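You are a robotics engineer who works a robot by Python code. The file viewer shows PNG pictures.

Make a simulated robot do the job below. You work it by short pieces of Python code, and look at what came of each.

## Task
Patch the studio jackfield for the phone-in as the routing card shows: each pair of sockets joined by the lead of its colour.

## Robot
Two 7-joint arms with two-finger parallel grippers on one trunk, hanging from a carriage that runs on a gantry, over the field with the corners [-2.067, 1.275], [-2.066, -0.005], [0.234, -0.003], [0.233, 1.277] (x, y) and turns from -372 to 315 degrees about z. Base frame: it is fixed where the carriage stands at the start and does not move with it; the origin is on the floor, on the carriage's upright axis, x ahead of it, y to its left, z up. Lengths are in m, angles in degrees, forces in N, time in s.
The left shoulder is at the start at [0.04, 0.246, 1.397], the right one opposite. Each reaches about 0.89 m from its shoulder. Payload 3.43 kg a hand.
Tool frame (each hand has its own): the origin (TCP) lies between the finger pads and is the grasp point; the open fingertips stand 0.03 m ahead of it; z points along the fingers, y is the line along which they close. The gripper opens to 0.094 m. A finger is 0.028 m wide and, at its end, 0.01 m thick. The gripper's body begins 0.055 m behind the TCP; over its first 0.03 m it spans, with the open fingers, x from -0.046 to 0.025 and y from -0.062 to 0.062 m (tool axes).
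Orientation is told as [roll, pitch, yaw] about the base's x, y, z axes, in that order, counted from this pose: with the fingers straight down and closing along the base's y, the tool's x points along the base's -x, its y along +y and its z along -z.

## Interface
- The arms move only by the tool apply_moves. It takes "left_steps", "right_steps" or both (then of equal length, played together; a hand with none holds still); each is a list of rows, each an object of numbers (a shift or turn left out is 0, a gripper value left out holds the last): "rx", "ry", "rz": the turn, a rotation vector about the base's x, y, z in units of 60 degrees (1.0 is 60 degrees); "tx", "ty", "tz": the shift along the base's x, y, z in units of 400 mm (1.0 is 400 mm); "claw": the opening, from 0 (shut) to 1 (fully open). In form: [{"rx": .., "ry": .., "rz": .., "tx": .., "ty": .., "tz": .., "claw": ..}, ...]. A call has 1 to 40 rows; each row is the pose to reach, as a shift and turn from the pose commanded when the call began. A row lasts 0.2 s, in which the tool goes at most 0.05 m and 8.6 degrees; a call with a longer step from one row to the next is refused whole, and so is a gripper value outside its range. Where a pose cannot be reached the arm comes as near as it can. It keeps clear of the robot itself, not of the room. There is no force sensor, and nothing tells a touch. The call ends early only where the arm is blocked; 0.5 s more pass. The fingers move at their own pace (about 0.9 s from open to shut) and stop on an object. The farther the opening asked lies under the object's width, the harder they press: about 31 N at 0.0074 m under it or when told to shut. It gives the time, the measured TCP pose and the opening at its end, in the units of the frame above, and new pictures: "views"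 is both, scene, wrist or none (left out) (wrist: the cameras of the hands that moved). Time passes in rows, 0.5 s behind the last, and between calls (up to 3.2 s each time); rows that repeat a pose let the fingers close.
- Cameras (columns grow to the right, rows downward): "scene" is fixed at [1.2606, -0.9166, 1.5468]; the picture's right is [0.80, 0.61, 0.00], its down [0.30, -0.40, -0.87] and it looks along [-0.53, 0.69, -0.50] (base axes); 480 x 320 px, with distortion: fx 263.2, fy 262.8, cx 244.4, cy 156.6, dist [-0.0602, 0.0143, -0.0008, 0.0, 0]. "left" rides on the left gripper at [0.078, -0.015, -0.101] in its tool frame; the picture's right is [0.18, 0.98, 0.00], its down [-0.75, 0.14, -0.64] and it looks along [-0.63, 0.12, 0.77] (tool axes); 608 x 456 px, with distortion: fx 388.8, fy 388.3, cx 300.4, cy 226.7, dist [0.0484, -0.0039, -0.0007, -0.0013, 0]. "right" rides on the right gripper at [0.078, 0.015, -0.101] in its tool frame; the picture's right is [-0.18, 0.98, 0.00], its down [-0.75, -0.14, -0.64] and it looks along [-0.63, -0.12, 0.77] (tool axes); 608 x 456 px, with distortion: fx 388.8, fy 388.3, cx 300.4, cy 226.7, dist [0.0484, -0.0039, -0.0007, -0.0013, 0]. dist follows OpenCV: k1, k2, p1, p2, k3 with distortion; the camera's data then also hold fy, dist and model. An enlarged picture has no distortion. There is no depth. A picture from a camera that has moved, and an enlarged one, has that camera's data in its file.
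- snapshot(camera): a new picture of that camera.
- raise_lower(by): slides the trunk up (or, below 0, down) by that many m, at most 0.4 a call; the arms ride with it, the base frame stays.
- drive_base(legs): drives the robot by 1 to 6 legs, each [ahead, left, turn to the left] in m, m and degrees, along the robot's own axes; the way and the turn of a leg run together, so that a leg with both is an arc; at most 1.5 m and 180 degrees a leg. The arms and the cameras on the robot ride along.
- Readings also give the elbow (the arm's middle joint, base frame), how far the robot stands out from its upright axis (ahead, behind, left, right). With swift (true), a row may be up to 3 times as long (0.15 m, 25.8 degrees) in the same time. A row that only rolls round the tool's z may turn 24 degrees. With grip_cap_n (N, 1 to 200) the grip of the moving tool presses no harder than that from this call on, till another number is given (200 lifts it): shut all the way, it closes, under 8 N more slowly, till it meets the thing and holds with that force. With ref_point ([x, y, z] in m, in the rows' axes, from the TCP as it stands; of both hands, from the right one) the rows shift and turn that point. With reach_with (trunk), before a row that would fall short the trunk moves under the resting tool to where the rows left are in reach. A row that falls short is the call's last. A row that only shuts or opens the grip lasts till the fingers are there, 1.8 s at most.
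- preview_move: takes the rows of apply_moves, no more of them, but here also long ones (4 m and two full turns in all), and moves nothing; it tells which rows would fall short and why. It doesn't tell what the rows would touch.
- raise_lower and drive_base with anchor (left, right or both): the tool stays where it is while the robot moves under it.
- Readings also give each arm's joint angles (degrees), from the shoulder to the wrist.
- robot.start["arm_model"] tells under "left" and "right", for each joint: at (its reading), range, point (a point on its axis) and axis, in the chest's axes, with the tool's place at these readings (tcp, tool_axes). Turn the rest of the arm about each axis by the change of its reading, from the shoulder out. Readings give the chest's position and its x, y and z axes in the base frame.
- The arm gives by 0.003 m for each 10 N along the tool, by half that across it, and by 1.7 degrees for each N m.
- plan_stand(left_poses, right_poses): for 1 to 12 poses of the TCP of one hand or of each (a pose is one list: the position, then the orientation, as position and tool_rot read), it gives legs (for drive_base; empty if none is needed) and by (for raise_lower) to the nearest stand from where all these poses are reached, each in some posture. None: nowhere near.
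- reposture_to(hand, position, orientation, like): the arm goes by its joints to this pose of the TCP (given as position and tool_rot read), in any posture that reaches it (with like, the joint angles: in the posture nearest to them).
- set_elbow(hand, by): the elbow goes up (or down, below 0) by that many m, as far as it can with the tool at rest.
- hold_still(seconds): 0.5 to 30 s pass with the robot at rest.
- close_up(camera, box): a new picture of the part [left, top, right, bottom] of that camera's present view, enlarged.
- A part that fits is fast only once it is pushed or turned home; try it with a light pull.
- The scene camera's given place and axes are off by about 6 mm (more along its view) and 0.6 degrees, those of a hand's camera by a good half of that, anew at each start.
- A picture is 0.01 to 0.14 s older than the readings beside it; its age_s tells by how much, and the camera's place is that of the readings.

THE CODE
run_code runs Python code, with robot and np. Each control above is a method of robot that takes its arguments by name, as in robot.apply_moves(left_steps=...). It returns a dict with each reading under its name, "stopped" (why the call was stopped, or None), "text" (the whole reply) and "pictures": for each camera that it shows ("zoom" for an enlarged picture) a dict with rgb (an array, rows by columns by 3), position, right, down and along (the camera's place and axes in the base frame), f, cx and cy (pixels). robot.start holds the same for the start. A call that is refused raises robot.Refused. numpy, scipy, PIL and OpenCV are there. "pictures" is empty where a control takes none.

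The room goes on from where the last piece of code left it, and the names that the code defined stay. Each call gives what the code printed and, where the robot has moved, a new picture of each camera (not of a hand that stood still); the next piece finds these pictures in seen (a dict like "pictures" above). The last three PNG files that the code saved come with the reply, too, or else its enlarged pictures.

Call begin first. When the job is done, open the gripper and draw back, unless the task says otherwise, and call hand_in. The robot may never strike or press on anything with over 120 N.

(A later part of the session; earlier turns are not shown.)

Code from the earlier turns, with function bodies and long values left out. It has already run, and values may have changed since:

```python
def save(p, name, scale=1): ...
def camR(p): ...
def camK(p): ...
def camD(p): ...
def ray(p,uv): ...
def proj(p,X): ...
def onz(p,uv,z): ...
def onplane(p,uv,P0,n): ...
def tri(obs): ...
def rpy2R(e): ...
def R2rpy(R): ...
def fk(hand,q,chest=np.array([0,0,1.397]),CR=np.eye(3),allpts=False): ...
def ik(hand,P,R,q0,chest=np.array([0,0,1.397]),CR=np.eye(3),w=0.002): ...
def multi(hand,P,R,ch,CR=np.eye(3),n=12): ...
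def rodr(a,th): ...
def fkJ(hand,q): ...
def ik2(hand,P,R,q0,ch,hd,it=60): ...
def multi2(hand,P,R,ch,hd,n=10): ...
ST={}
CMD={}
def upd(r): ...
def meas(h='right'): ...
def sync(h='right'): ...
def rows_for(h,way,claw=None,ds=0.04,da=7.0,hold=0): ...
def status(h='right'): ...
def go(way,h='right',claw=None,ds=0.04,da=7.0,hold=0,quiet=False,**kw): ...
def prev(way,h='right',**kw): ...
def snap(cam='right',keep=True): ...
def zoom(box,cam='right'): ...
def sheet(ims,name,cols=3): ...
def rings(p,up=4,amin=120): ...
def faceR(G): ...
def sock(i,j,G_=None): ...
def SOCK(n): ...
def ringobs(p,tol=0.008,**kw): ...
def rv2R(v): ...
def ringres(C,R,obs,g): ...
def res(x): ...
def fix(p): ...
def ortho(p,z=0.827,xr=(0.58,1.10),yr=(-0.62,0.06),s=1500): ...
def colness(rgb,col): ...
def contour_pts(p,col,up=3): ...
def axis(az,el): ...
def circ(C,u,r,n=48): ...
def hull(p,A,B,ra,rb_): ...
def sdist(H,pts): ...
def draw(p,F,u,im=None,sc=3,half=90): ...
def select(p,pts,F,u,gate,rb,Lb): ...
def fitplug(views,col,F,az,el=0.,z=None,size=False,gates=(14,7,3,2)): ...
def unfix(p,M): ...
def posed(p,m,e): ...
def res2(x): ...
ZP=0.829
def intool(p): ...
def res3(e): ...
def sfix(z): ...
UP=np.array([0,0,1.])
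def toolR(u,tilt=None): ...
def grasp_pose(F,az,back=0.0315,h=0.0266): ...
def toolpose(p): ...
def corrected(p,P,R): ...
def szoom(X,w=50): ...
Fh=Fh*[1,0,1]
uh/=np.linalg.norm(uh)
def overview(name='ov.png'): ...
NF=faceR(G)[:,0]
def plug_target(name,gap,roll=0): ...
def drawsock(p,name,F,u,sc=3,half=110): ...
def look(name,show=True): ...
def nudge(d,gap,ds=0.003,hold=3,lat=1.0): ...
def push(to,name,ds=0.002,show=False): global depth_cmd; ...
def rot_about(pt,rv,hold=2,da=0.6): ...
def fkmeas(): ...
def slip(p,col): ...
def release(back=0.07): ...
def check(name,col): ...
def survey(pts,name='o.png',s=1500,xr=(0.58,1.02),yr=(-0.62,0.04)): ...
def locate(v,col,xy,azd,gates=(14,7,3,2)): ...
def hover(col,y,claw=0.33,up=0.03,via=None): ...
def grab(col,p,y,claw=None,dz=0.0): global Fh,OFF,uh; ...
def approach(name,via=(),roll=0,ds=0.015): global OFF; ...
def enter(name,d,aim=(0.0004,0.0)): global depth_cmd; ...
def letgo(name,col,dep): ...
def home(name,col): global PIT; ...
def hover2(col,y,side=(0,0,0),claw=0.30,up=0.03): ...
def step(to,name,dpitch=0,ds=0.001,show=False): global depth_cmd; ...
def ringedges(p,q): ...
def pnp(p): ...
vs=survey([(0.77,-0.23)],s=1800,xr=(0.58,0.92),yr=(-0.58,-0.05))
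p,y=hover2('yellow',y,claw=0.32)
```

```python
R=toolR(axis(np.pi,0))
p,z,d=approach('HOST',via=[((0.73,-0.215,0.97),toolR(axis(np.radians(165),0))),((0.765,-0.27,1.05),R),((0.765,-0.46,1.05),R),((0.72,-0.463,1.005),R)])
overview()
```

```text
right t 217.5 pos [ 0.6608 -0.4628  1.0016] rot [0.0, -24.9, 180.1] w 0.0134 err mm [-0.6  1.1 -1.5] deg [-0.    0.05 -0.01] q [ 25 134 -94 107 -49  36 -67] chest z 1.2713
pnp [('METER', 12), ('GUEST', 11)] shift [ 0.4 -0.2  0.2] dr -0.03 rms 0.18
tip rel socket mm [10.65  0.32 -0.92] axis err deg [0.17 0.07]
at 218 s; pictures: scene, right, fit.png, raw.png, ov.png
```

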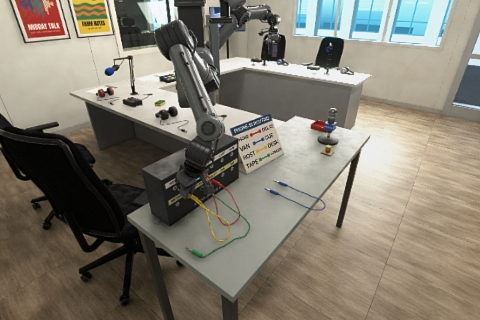

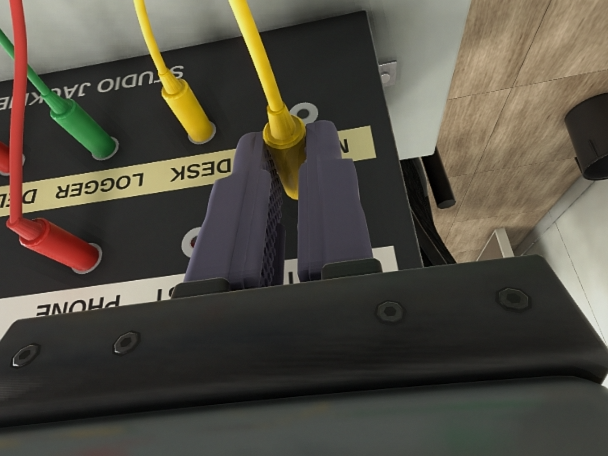

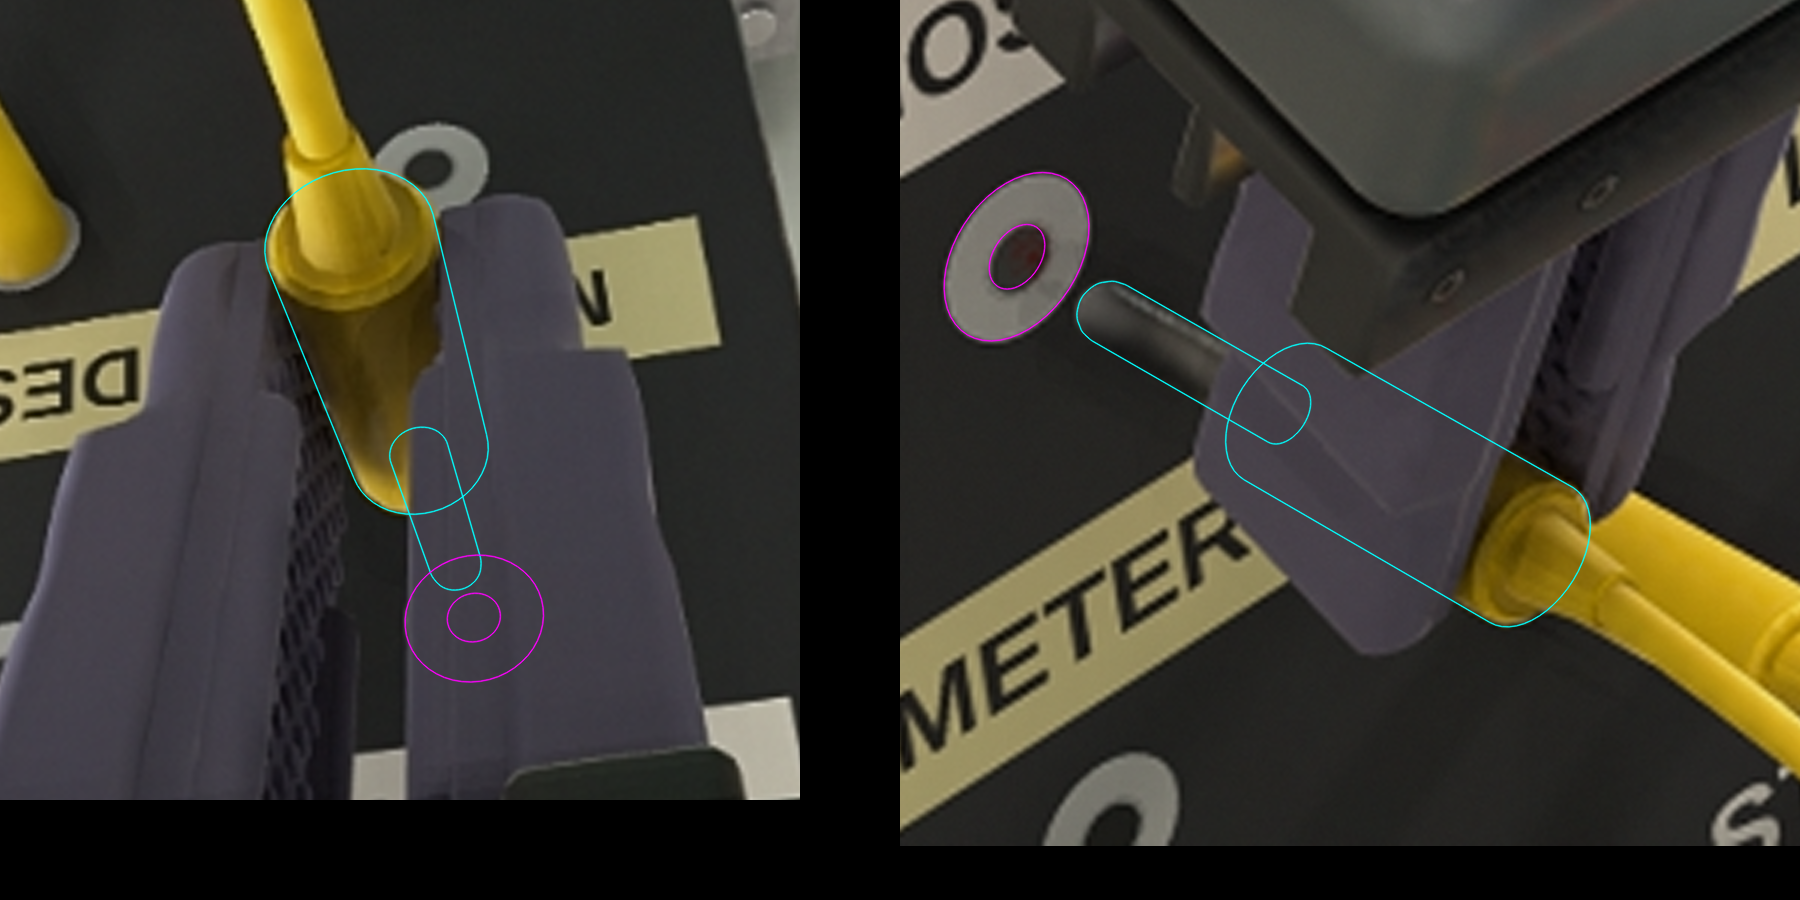

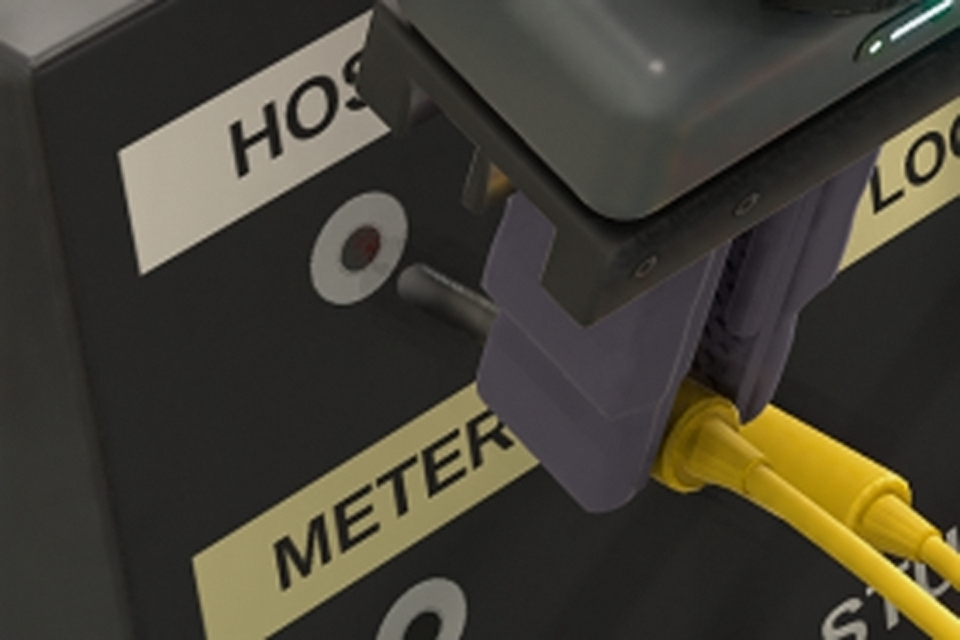

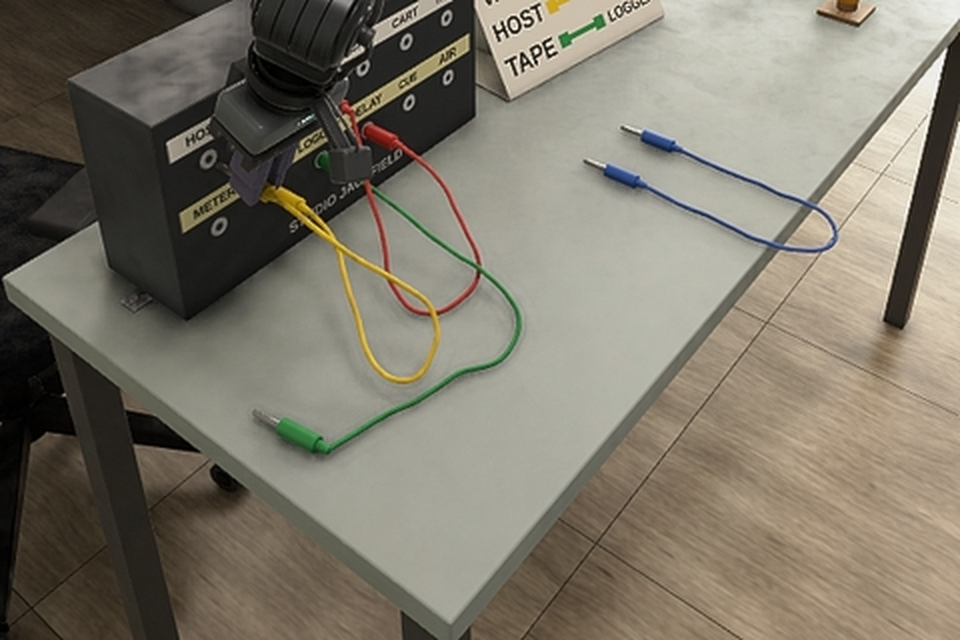

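```python
Pc,Rc=CMD['right'];r=prev([(Pc-NF*0.055,Rc)],ds=0.01)
if 'every row' in r['text']:
    p,z,d=enter('HOST',d,(0.0004,0.0));print('slip',slip(p,'yellow'))
```

```text
6 every row is in reach
right t 219.0 pos [ 0.6528 -0.4621  1.0036] rot [0.0, -24.9, 180.0] w 0.0134 err mm [ 1.   1.8 -0.4] deg [-0.    0.05 -0.11] q [ 25 135 -94 109 -49  35 -67] chest z 1.2713
pnp [('METER', 17), ('GUEST', 15)] shift [-0.6  0.4  0.4] dr 0.04 rms 0.21
tip rel socket mm [1.59 0.63 1.26] axis err deg [ 0.17 -0.09]
right t 220.7 pos [ 0.6436 -0.4625  1.002 ] rot [0.0, -24.9, 180.0] w 0.0134 err mm [ 1.4  1.5 -1.3] deg [-0.    0.05 -0.11] q [ 26 136 -96 110 -48  34 -68] chest z 1.2713
pnp [('METER', 17), ('GUEST', 20)] shift [-0.1  0.1 -0.8] dr 0.04 rms 0.23
tip rel socket mm [-7.68  0.04 -0.13] axis err deg [0.32 0.04]
slip -0.1608200443137631
at 221 s; pictures: scene, right, fit.png, raw.png
```

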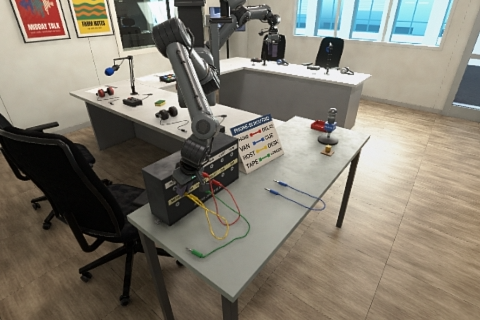

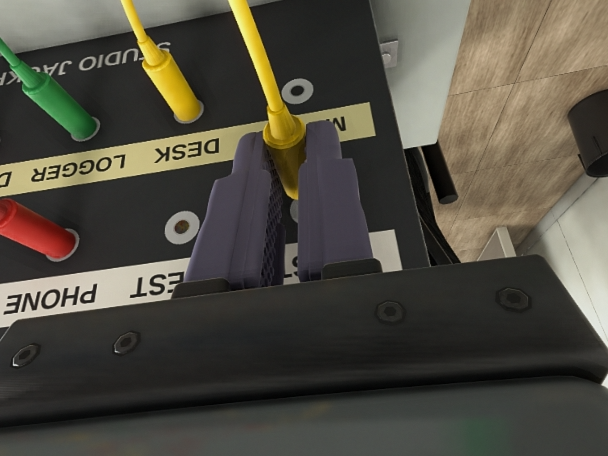

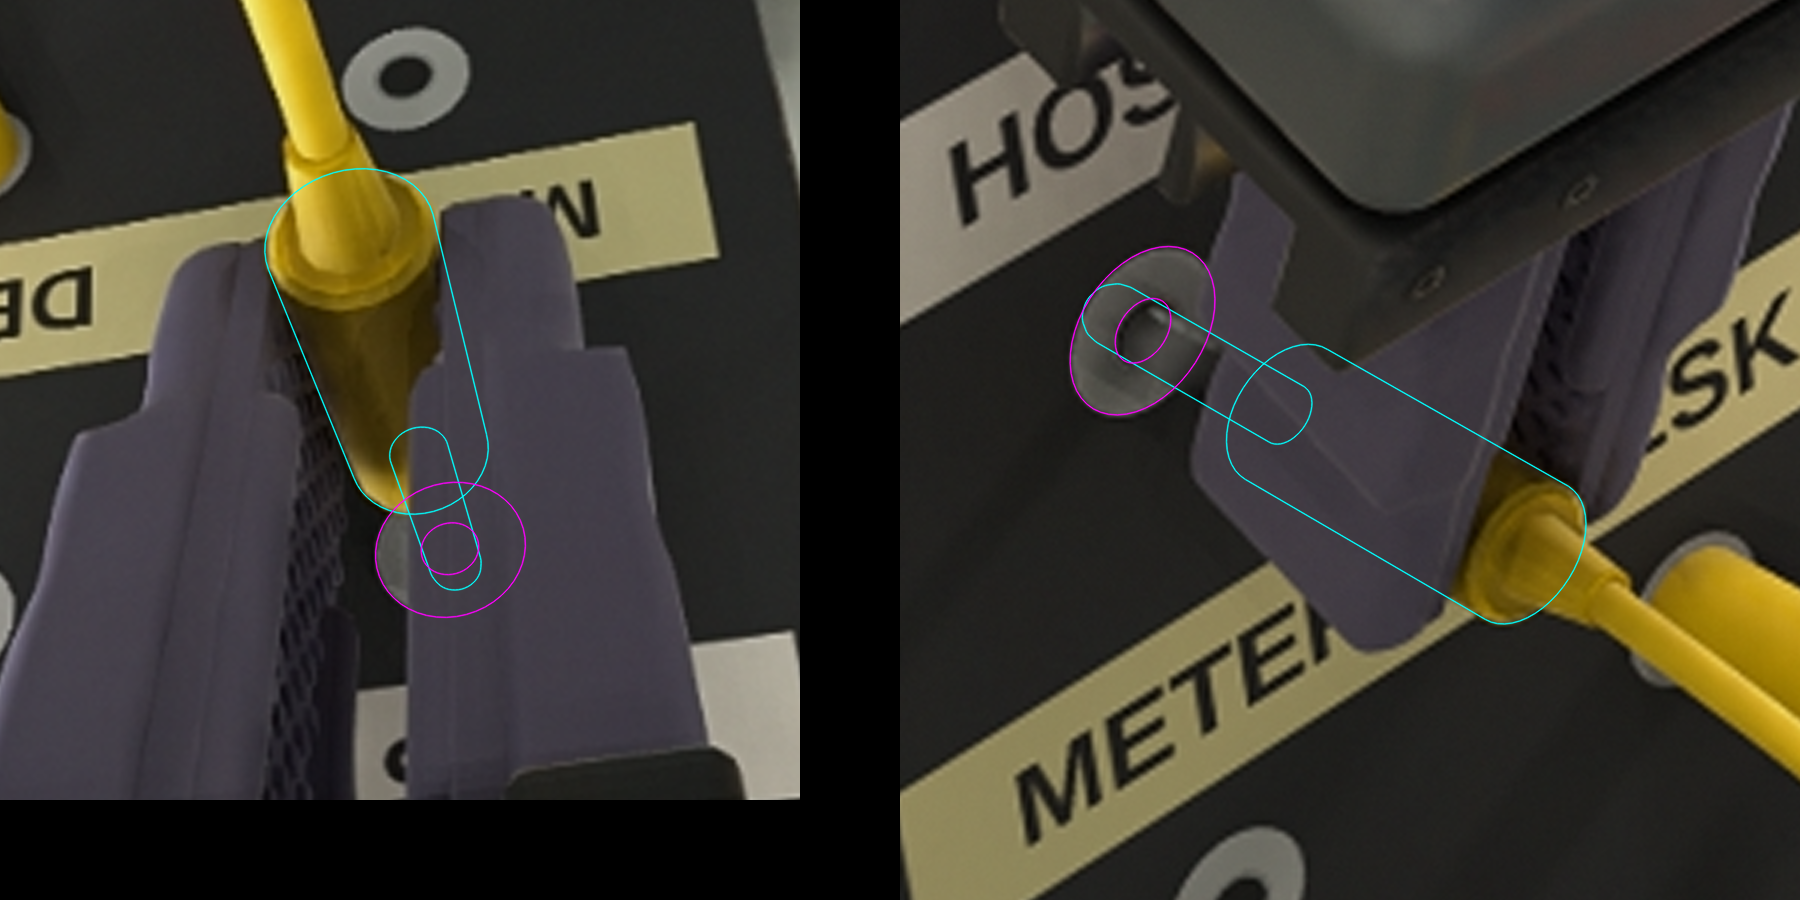

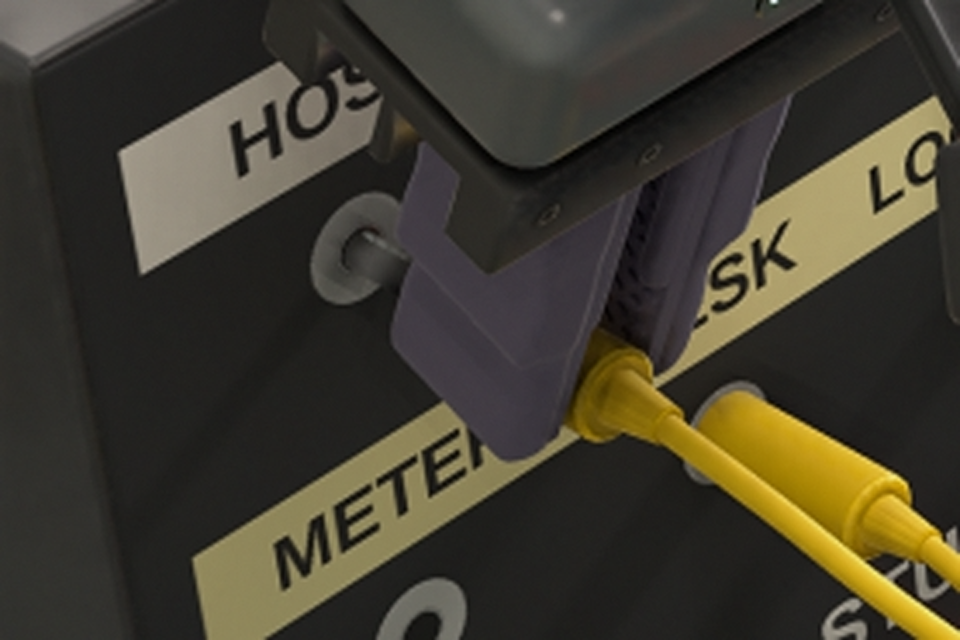

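```python
dep=home('HOST','yellow');print(dep)
if dep: letgo('HOST','yellow',dep)
```

```text
pnp [('METER', 18), ('GUEST', 24)] shift [ 1.6 -1.2  0.9] dr 0.01 rms 0.24
tip rel socket mm [-15.81   0.23  -0.11] axis err deg [ 0.34 -0.33]
   commanded depth 17.0 lag mm 1.19 q [ 26 137 -97 111 -47  34 -68]
   slip -0.37
pnp [('METER', 19), ('GUEST', 24)] shift [ 0.5  0.5 -0.2] dr -0.0 rms 0.25
tip rel socket mm [-19.69   0.18  -0.04] axis err deg [-0.06  0.11]
   commanded depth 26.0 lag mm 6.31 q [ 26 137 -98 112 -47  33 -68]
   slip -0.41
pnp [('METER', 19), ('GUEST', 24)] shift [ 1.4 -0.5  1.1] dr 0.0 rms 0.21
tip rel socket mm [-27.6    0.15   0.01] axis err deg [-0.03  0.35]
   commanded depth 33.0 lag mm 5.4 q [ 27 137 -98 113 -48  32 -68]
   slip -0.0
pnp [('METER', 19), ('GUEST', 24)] shift [ 1.  -0.5  0.5] dr 0.01 rms 0.22
tip rel socket mm [-30.     0.11  -0.02] axis err deg [-0.15  0.14]
   commanded depth 37.0 lag mm 7.0 q [ 27 138 -99 113 -48  32 -68]
   slip -0.22
pnp [('METER', 19), ('GUEST', 24)] shift [ 1.   0.9 -0.4] dr 0.02 rms 0.2
tip rel socket mm [-30.04   0.09  -0.08] axis err deg [-0.21 -0.18]
   commanded depth 39.5 lag mm 9.46 q [ 27 138 -99 114 -47  32 -68]
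   slip -0.16
0.030044444436752617
pnp [('METER', 19), ('GUEST', 24)] shift [ 0.8 -0.3  0.2] dr 0.02 rms 0.21
tip rel socket mm [-30.12   0.25  -0.02] axis err deg [0.33 0.2 ]
   commanded depth 27.2 lag mm -2.87 q [ 27 138 -98 113 -48  33 -68]
pnp [('METER', 19), ('GUEST', 24)] shift [ 0.1 -0.6 -0.1] dr 0.02 rms 0.23
tip rel socket mm [-30.1    0.22  -0.14] axis err deg [ 0.18 -0.3 ]
   commanded depth 30.3 lag mm 0.24 q [ 28 138 -99 113 -47  32 -68]
right t 232.9 pos [ 0.6796 -0.4626  1.0662] rot [0.0, -25.0, 180.0] w 0.0314 err mm [ 0.4  1.4 -0.3] deg [-0.    0.15 -0.11] q [ 19 140 -87 106 -54  44 -71] chest z 1.2721
HOST shoulder stands off the face by mm 0.37 366
at 233 s; pictures: scene, right, fit.png, raw.png, ov.png
```

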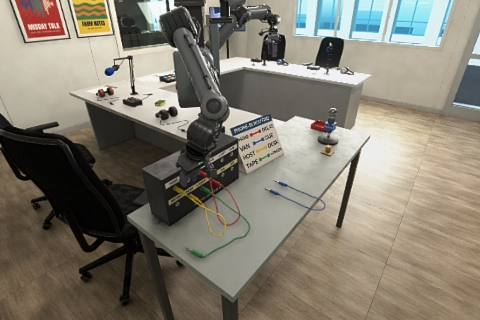

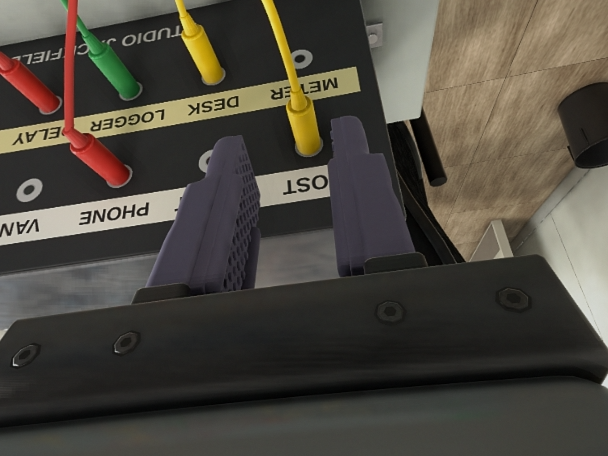

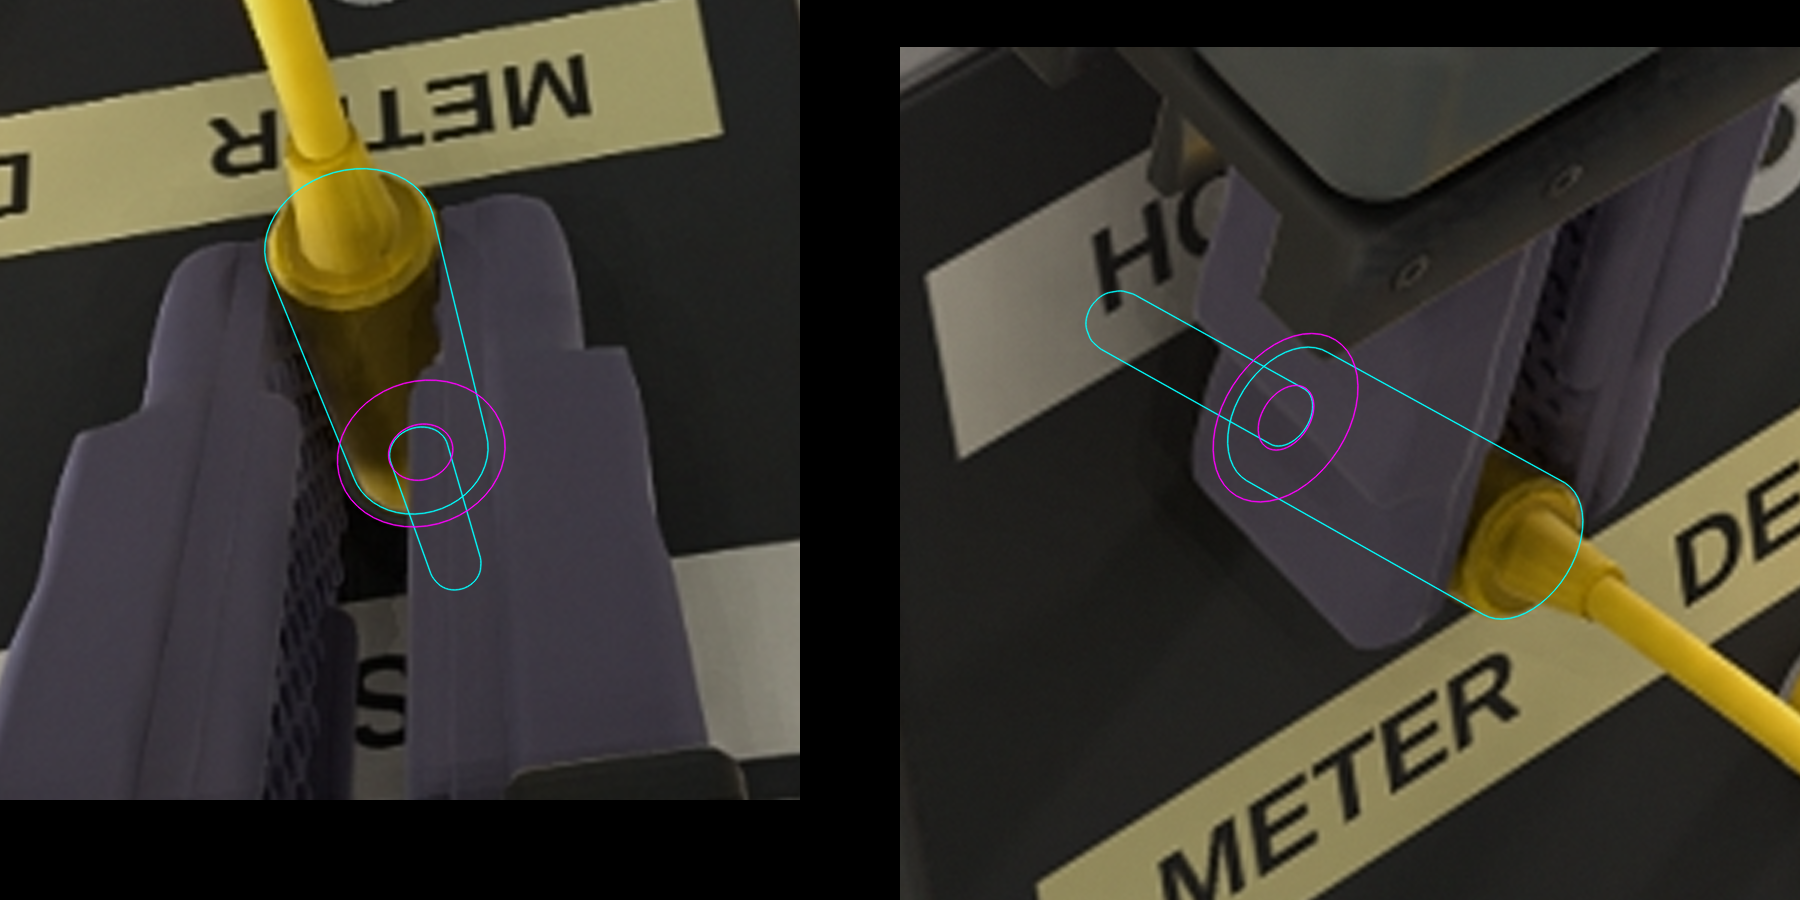

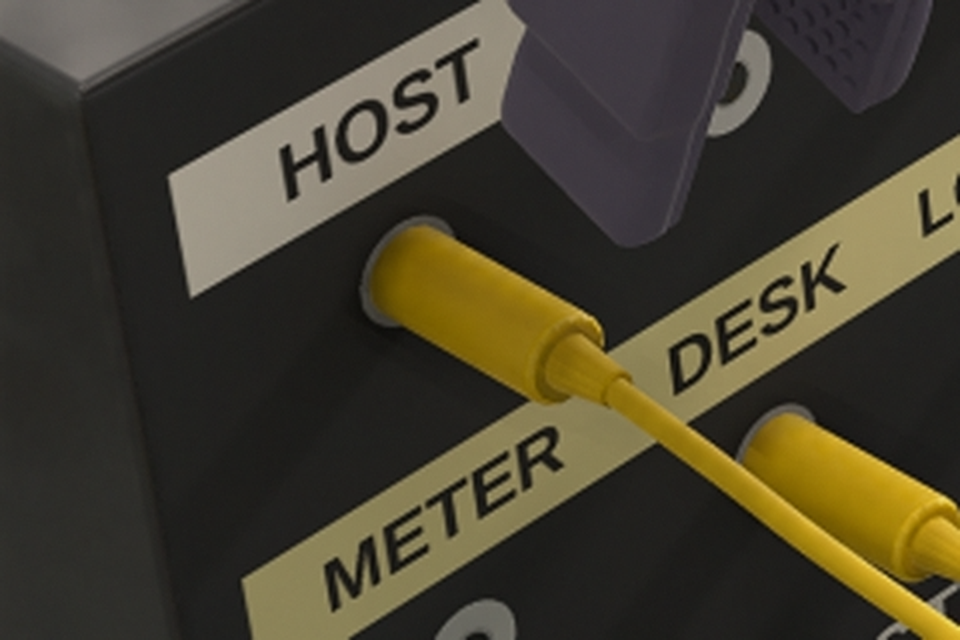

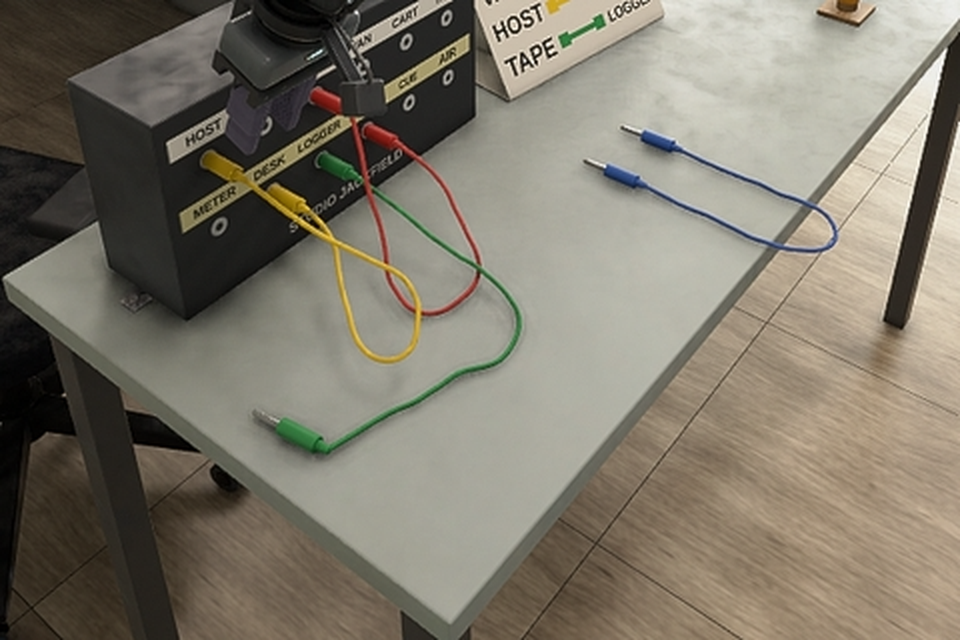

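```python
go([((0.76,-0.40,1.07),(0,-15,180))],quiet=True)
def trunk(by):
    Rc=CMD['right'][1];r=upd(robot.raise_lower(by=by,anchor='right'));print(r['stopped'],ST['chest position'],ST['right_joint angles'],ST['right_position'],ST['right_tool_rot'])
    CMD['right']=(meas()[0],Rc)
trunk(0.06);OFF=np.zeros(3)
way=[((0.80,-0.2,1.03),(0,-10,180)),((0.80,-0.06,0.95),(0,-10,180))];prev(way)
go(way,claw=1.0,hold=3);v=fix(snap())
z=szoom([0.79,-0.07,ZP])
sheet([np.clip(colness(k['rgb'],'blue')[0]*200,0,255).astype(np.uint8)[...,None].repeat(3,2) for k in (v,z)]+[v,z],'raw.png',2)
for k in (v,z):
    uv=proj(k,[[0.788,-0.093+t,ZP] for t in np.linspace(-0.014,0.014,15)]).round().astype(int);print(colness(k['rgb'],'blue')[0][uv[:,1],uv[:,0]].round(2))
```

```text
None [0.2354, 0.0011, 1.3314] [24.9, 131.4, -79.1, 106.1, -50.1, 33.3, -57.0] [0.7598, -0.3993, 1.0682] [-0.1, -14.8, -180.0]
11 every row is in reach
right t 238.4 pos [ 0.8025 -0.06    0.9495] rot [0.0, -10.0, -179.9] w 0.0936 err mm [ 2.5  0.  -0.5] deg [-0.  -0.   0.1] q [ 24  79 -37 104 -84  -4 -22] chest z 1.3347
[-0.01 -0.01  0.    0.01  0.84  1.04  1.03  0.95  0.78  0.54  0.55  0.39 -0.01 -0.02 -0.02]
[0.02 0.08 0.39 0.85 0.9  0.91 0.97 0.96 0.99 0.97 0.93 0.78 0.51 0.22 0.  ]
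at 238 s; pictures: scene, right, left, raw.png
```

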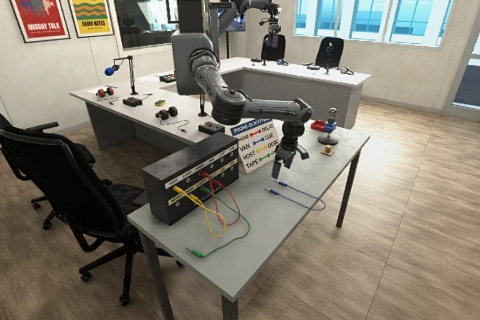

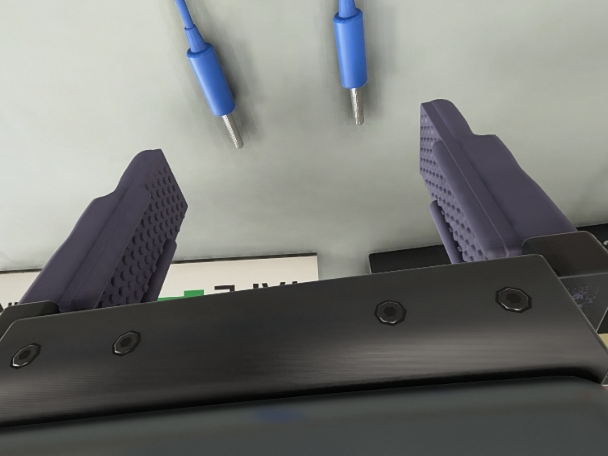

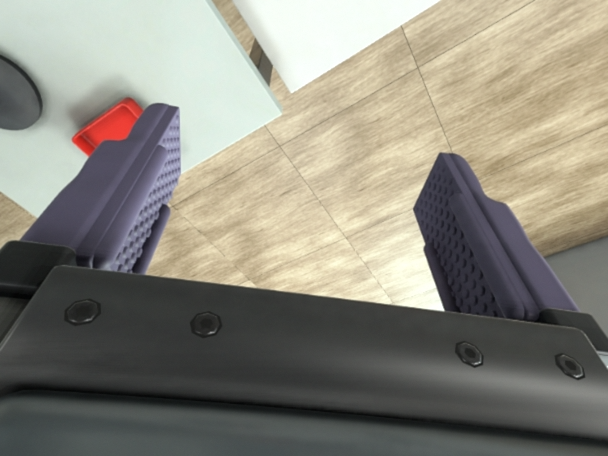

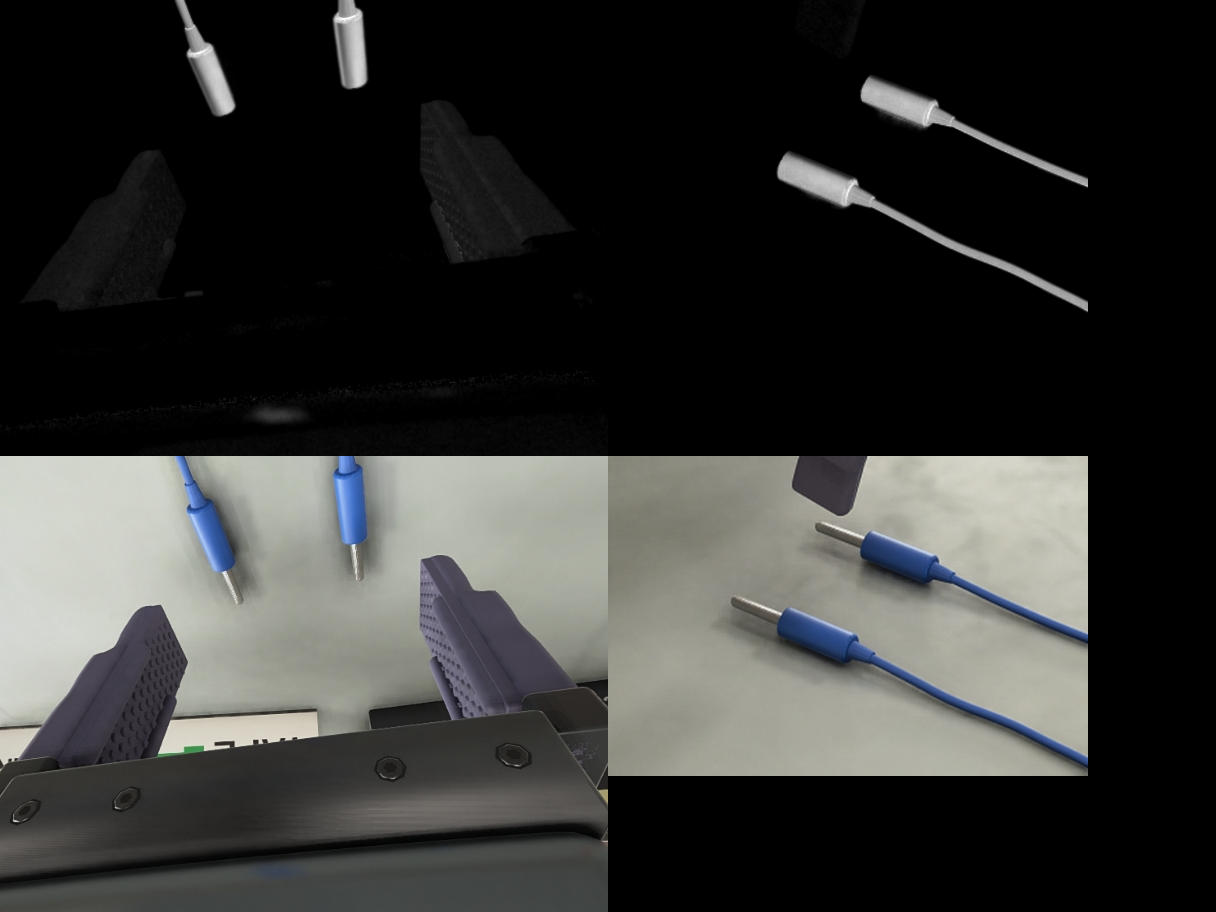

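```python
_colness=colness
def colness(rgb,col):
    c,th=_colness(rgb,col);return (c,0.30) if col=='blue' else (c,th)
y=locate(v,'blue',(0.769,-0.093),181);locate(z,'blue',(0.769,-0.093),181);yB2=locate(v,'blue',(0.767,-0.012),181)
print(ST['right_elbow'])
r=upd(robot.set_elbow(hand='right',by=0.14));print(r['stopped'],ST['right_elbow']);status()
p,y=hover2('blue',y,claw=0.33);print(ST['right_elbow'])
```

```text
plug blue [ 0.7694 -0.0928] az 181.4 rms 0.19 [259]
plug blue [ 0.7692 -0.0922] az 180.0 rms 1.13 [234]
plug blue [ 0.7675 -0.0136] az 181.4 rms 0.29 [231]
[0.729, -0.3128, 1.268]
None [0.7466, -0.2926, 1.3434]
right t 241.3 pos [ 0.8024 -0.0603  0.9498] rot [-0.1, -10.0, -179.9] w 0.0936 err mm [ 2.4 -0.3 -0.2] deg [0.1  0.   0.08] q [ 114   80 -140  107  -66    6  -17] chest z 1.3343
right t 245.3 pos [ 0.8027 -0.091   0.8844] rot [-0.3, -24.8, -178.6] w 0.0314 err mm [ 1.8  1.  -1.2] deg [ 0.28 -0.19 -0.11] q [  85   74 -123   88  -65   22  -31] chest z 1.3315
plug blue [ 0.7688 -0.0938] az 181.0 rms 0.85 [275]
[0.7583, -0.2603, 1.3022]
at 245 s; pictures: scene, right, fit.png
```

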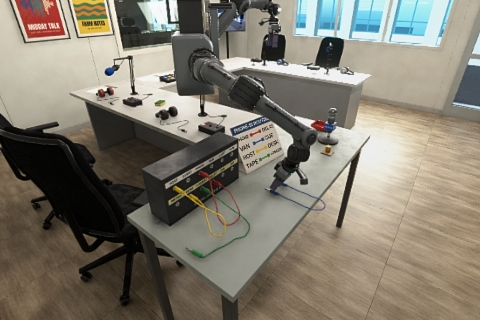

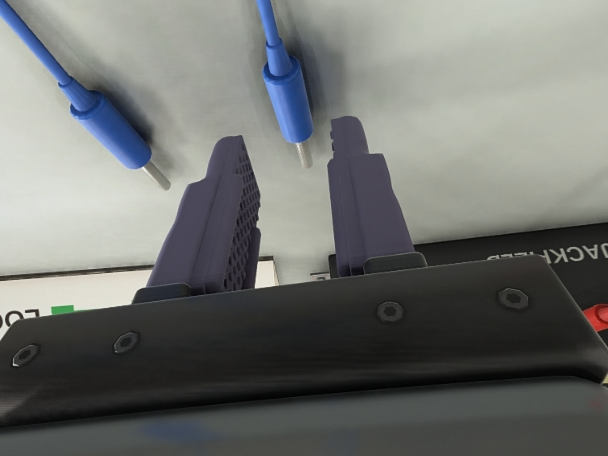

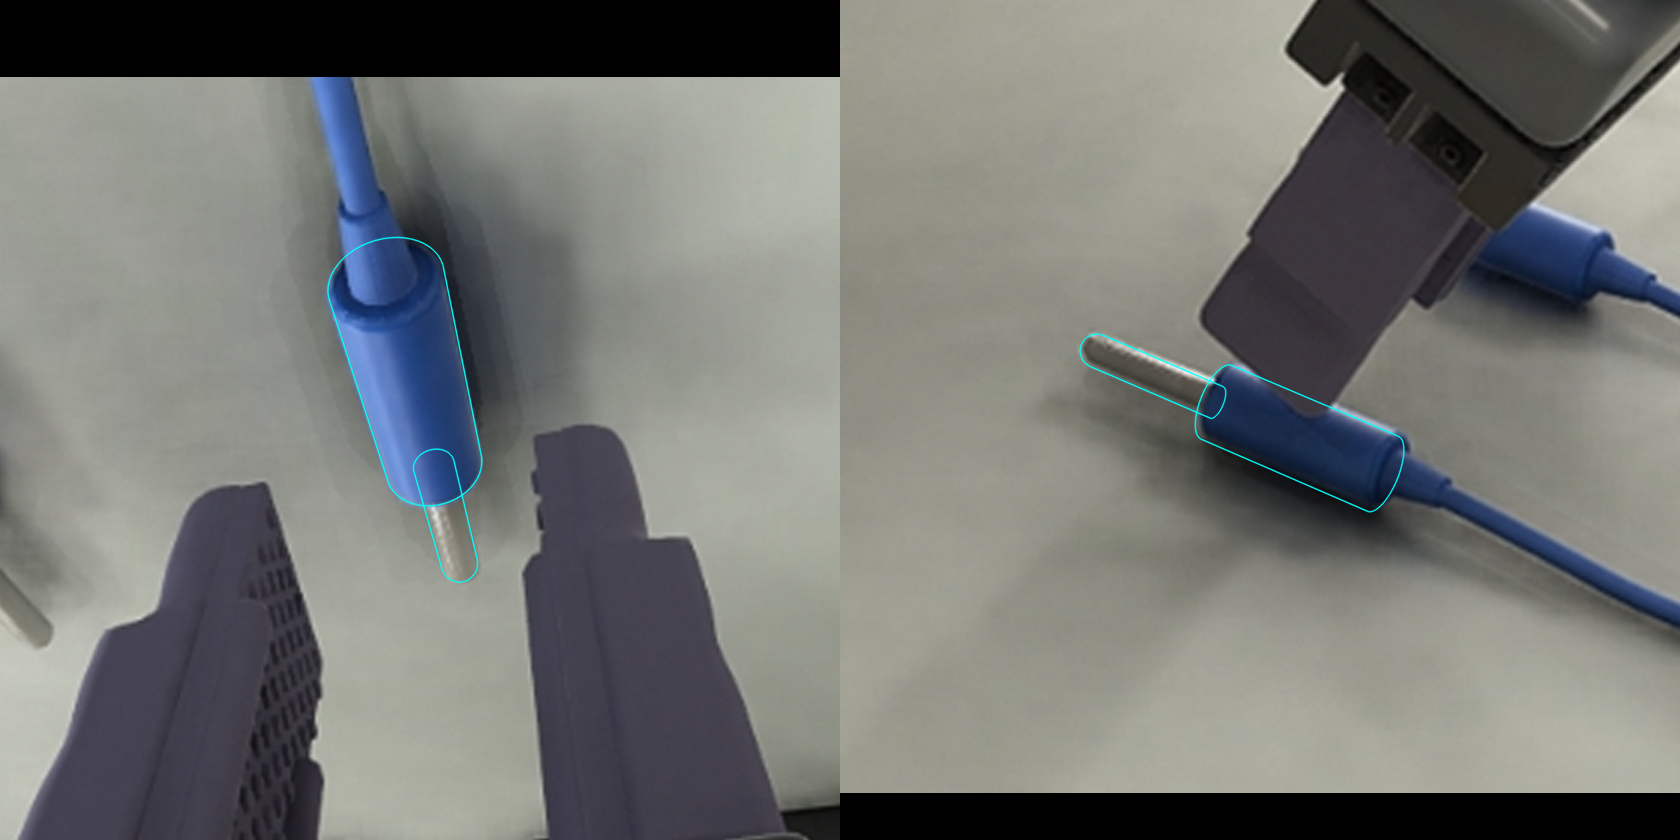

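```python
R=toolR(axis(np.pi,0));P,_=grasp_pose(y[:3],y[3]);S=SOCK('CUE')
r=prev([(P,R),(P+UP*0.03,R),((0.76,-0.17,0.91),R),((0.70,S[1],0.928),R),((0.608,S[1],0.928),R)])
if 'every row' in r['text']: grab('blue',p,y)
```

```text
10 every row is in reach
plug blue [ 0.769 -0.094] az 180.5 rms 0.73 [248]
plug blue [ 0.7706 -0.0934] az 181.3 rms 0.82 [204]
left to go mm [2.  0.3 1. ]
right t 249.5 pos [ 0.7998 -0.0938  0.8543] rot [-0.3, -25.0, -178.9] w 0.0136 err mm [-0.  -1.1 -1. ] deg [ 0.27  0.01 -0.06] q [  81   72 -123   85  -60   22  -31] chest z 1.3315
Fh [-0.016   0.      0.0356] uh [-0.9073  0.      0.4206] slip 1.3526659353532131 w 0.0135
at 251 s; pictures: scene, right, fit.png
```

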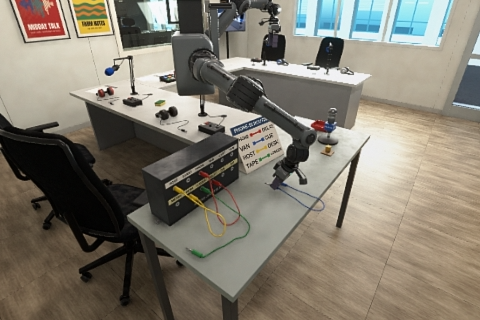

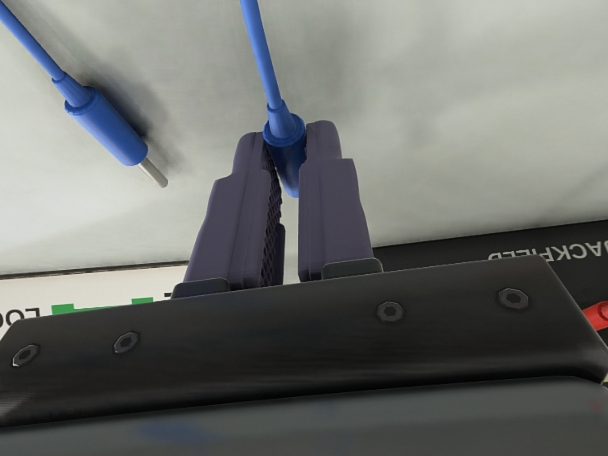

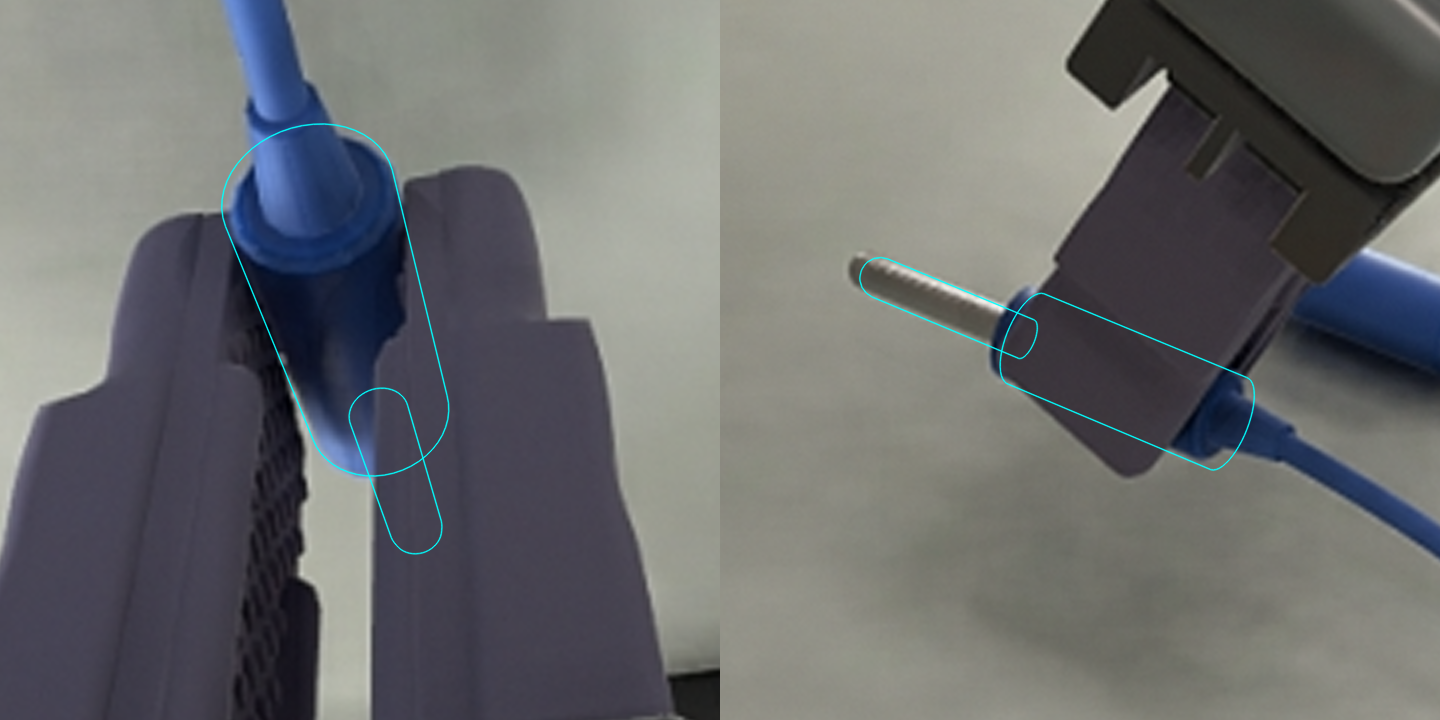

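```python
Fh=Fh+uh*0.0015
p,z,d=approach('CUE',via=[((0.76,-0.17,0.905),R)]);print(ST['right_elbow'])
overview()
```

```text
right t 254.7 pos [ 0.6614 -0.2056  0.9281] rot [-0.1, -24.9, 180.1] w 0.0135 err mm [ 1.4  0.8 -0.2] deg [ 0.09  0.03 -0.05] q [  80  106 -116  120  -70    7  -32] chest z 1.3351
pnp [('AIR', 11)] shift [ 0.4  0.3 -0.7] dr 0.01 rms 0.22
tip rel socket mm [10.75  0.98  0.76] axis err deg [0.21 0.19]
[0.647, -0.4077, 1.3294]
at 255 s; pictures: scene, right, fit.png, raw.png, ov.png
```

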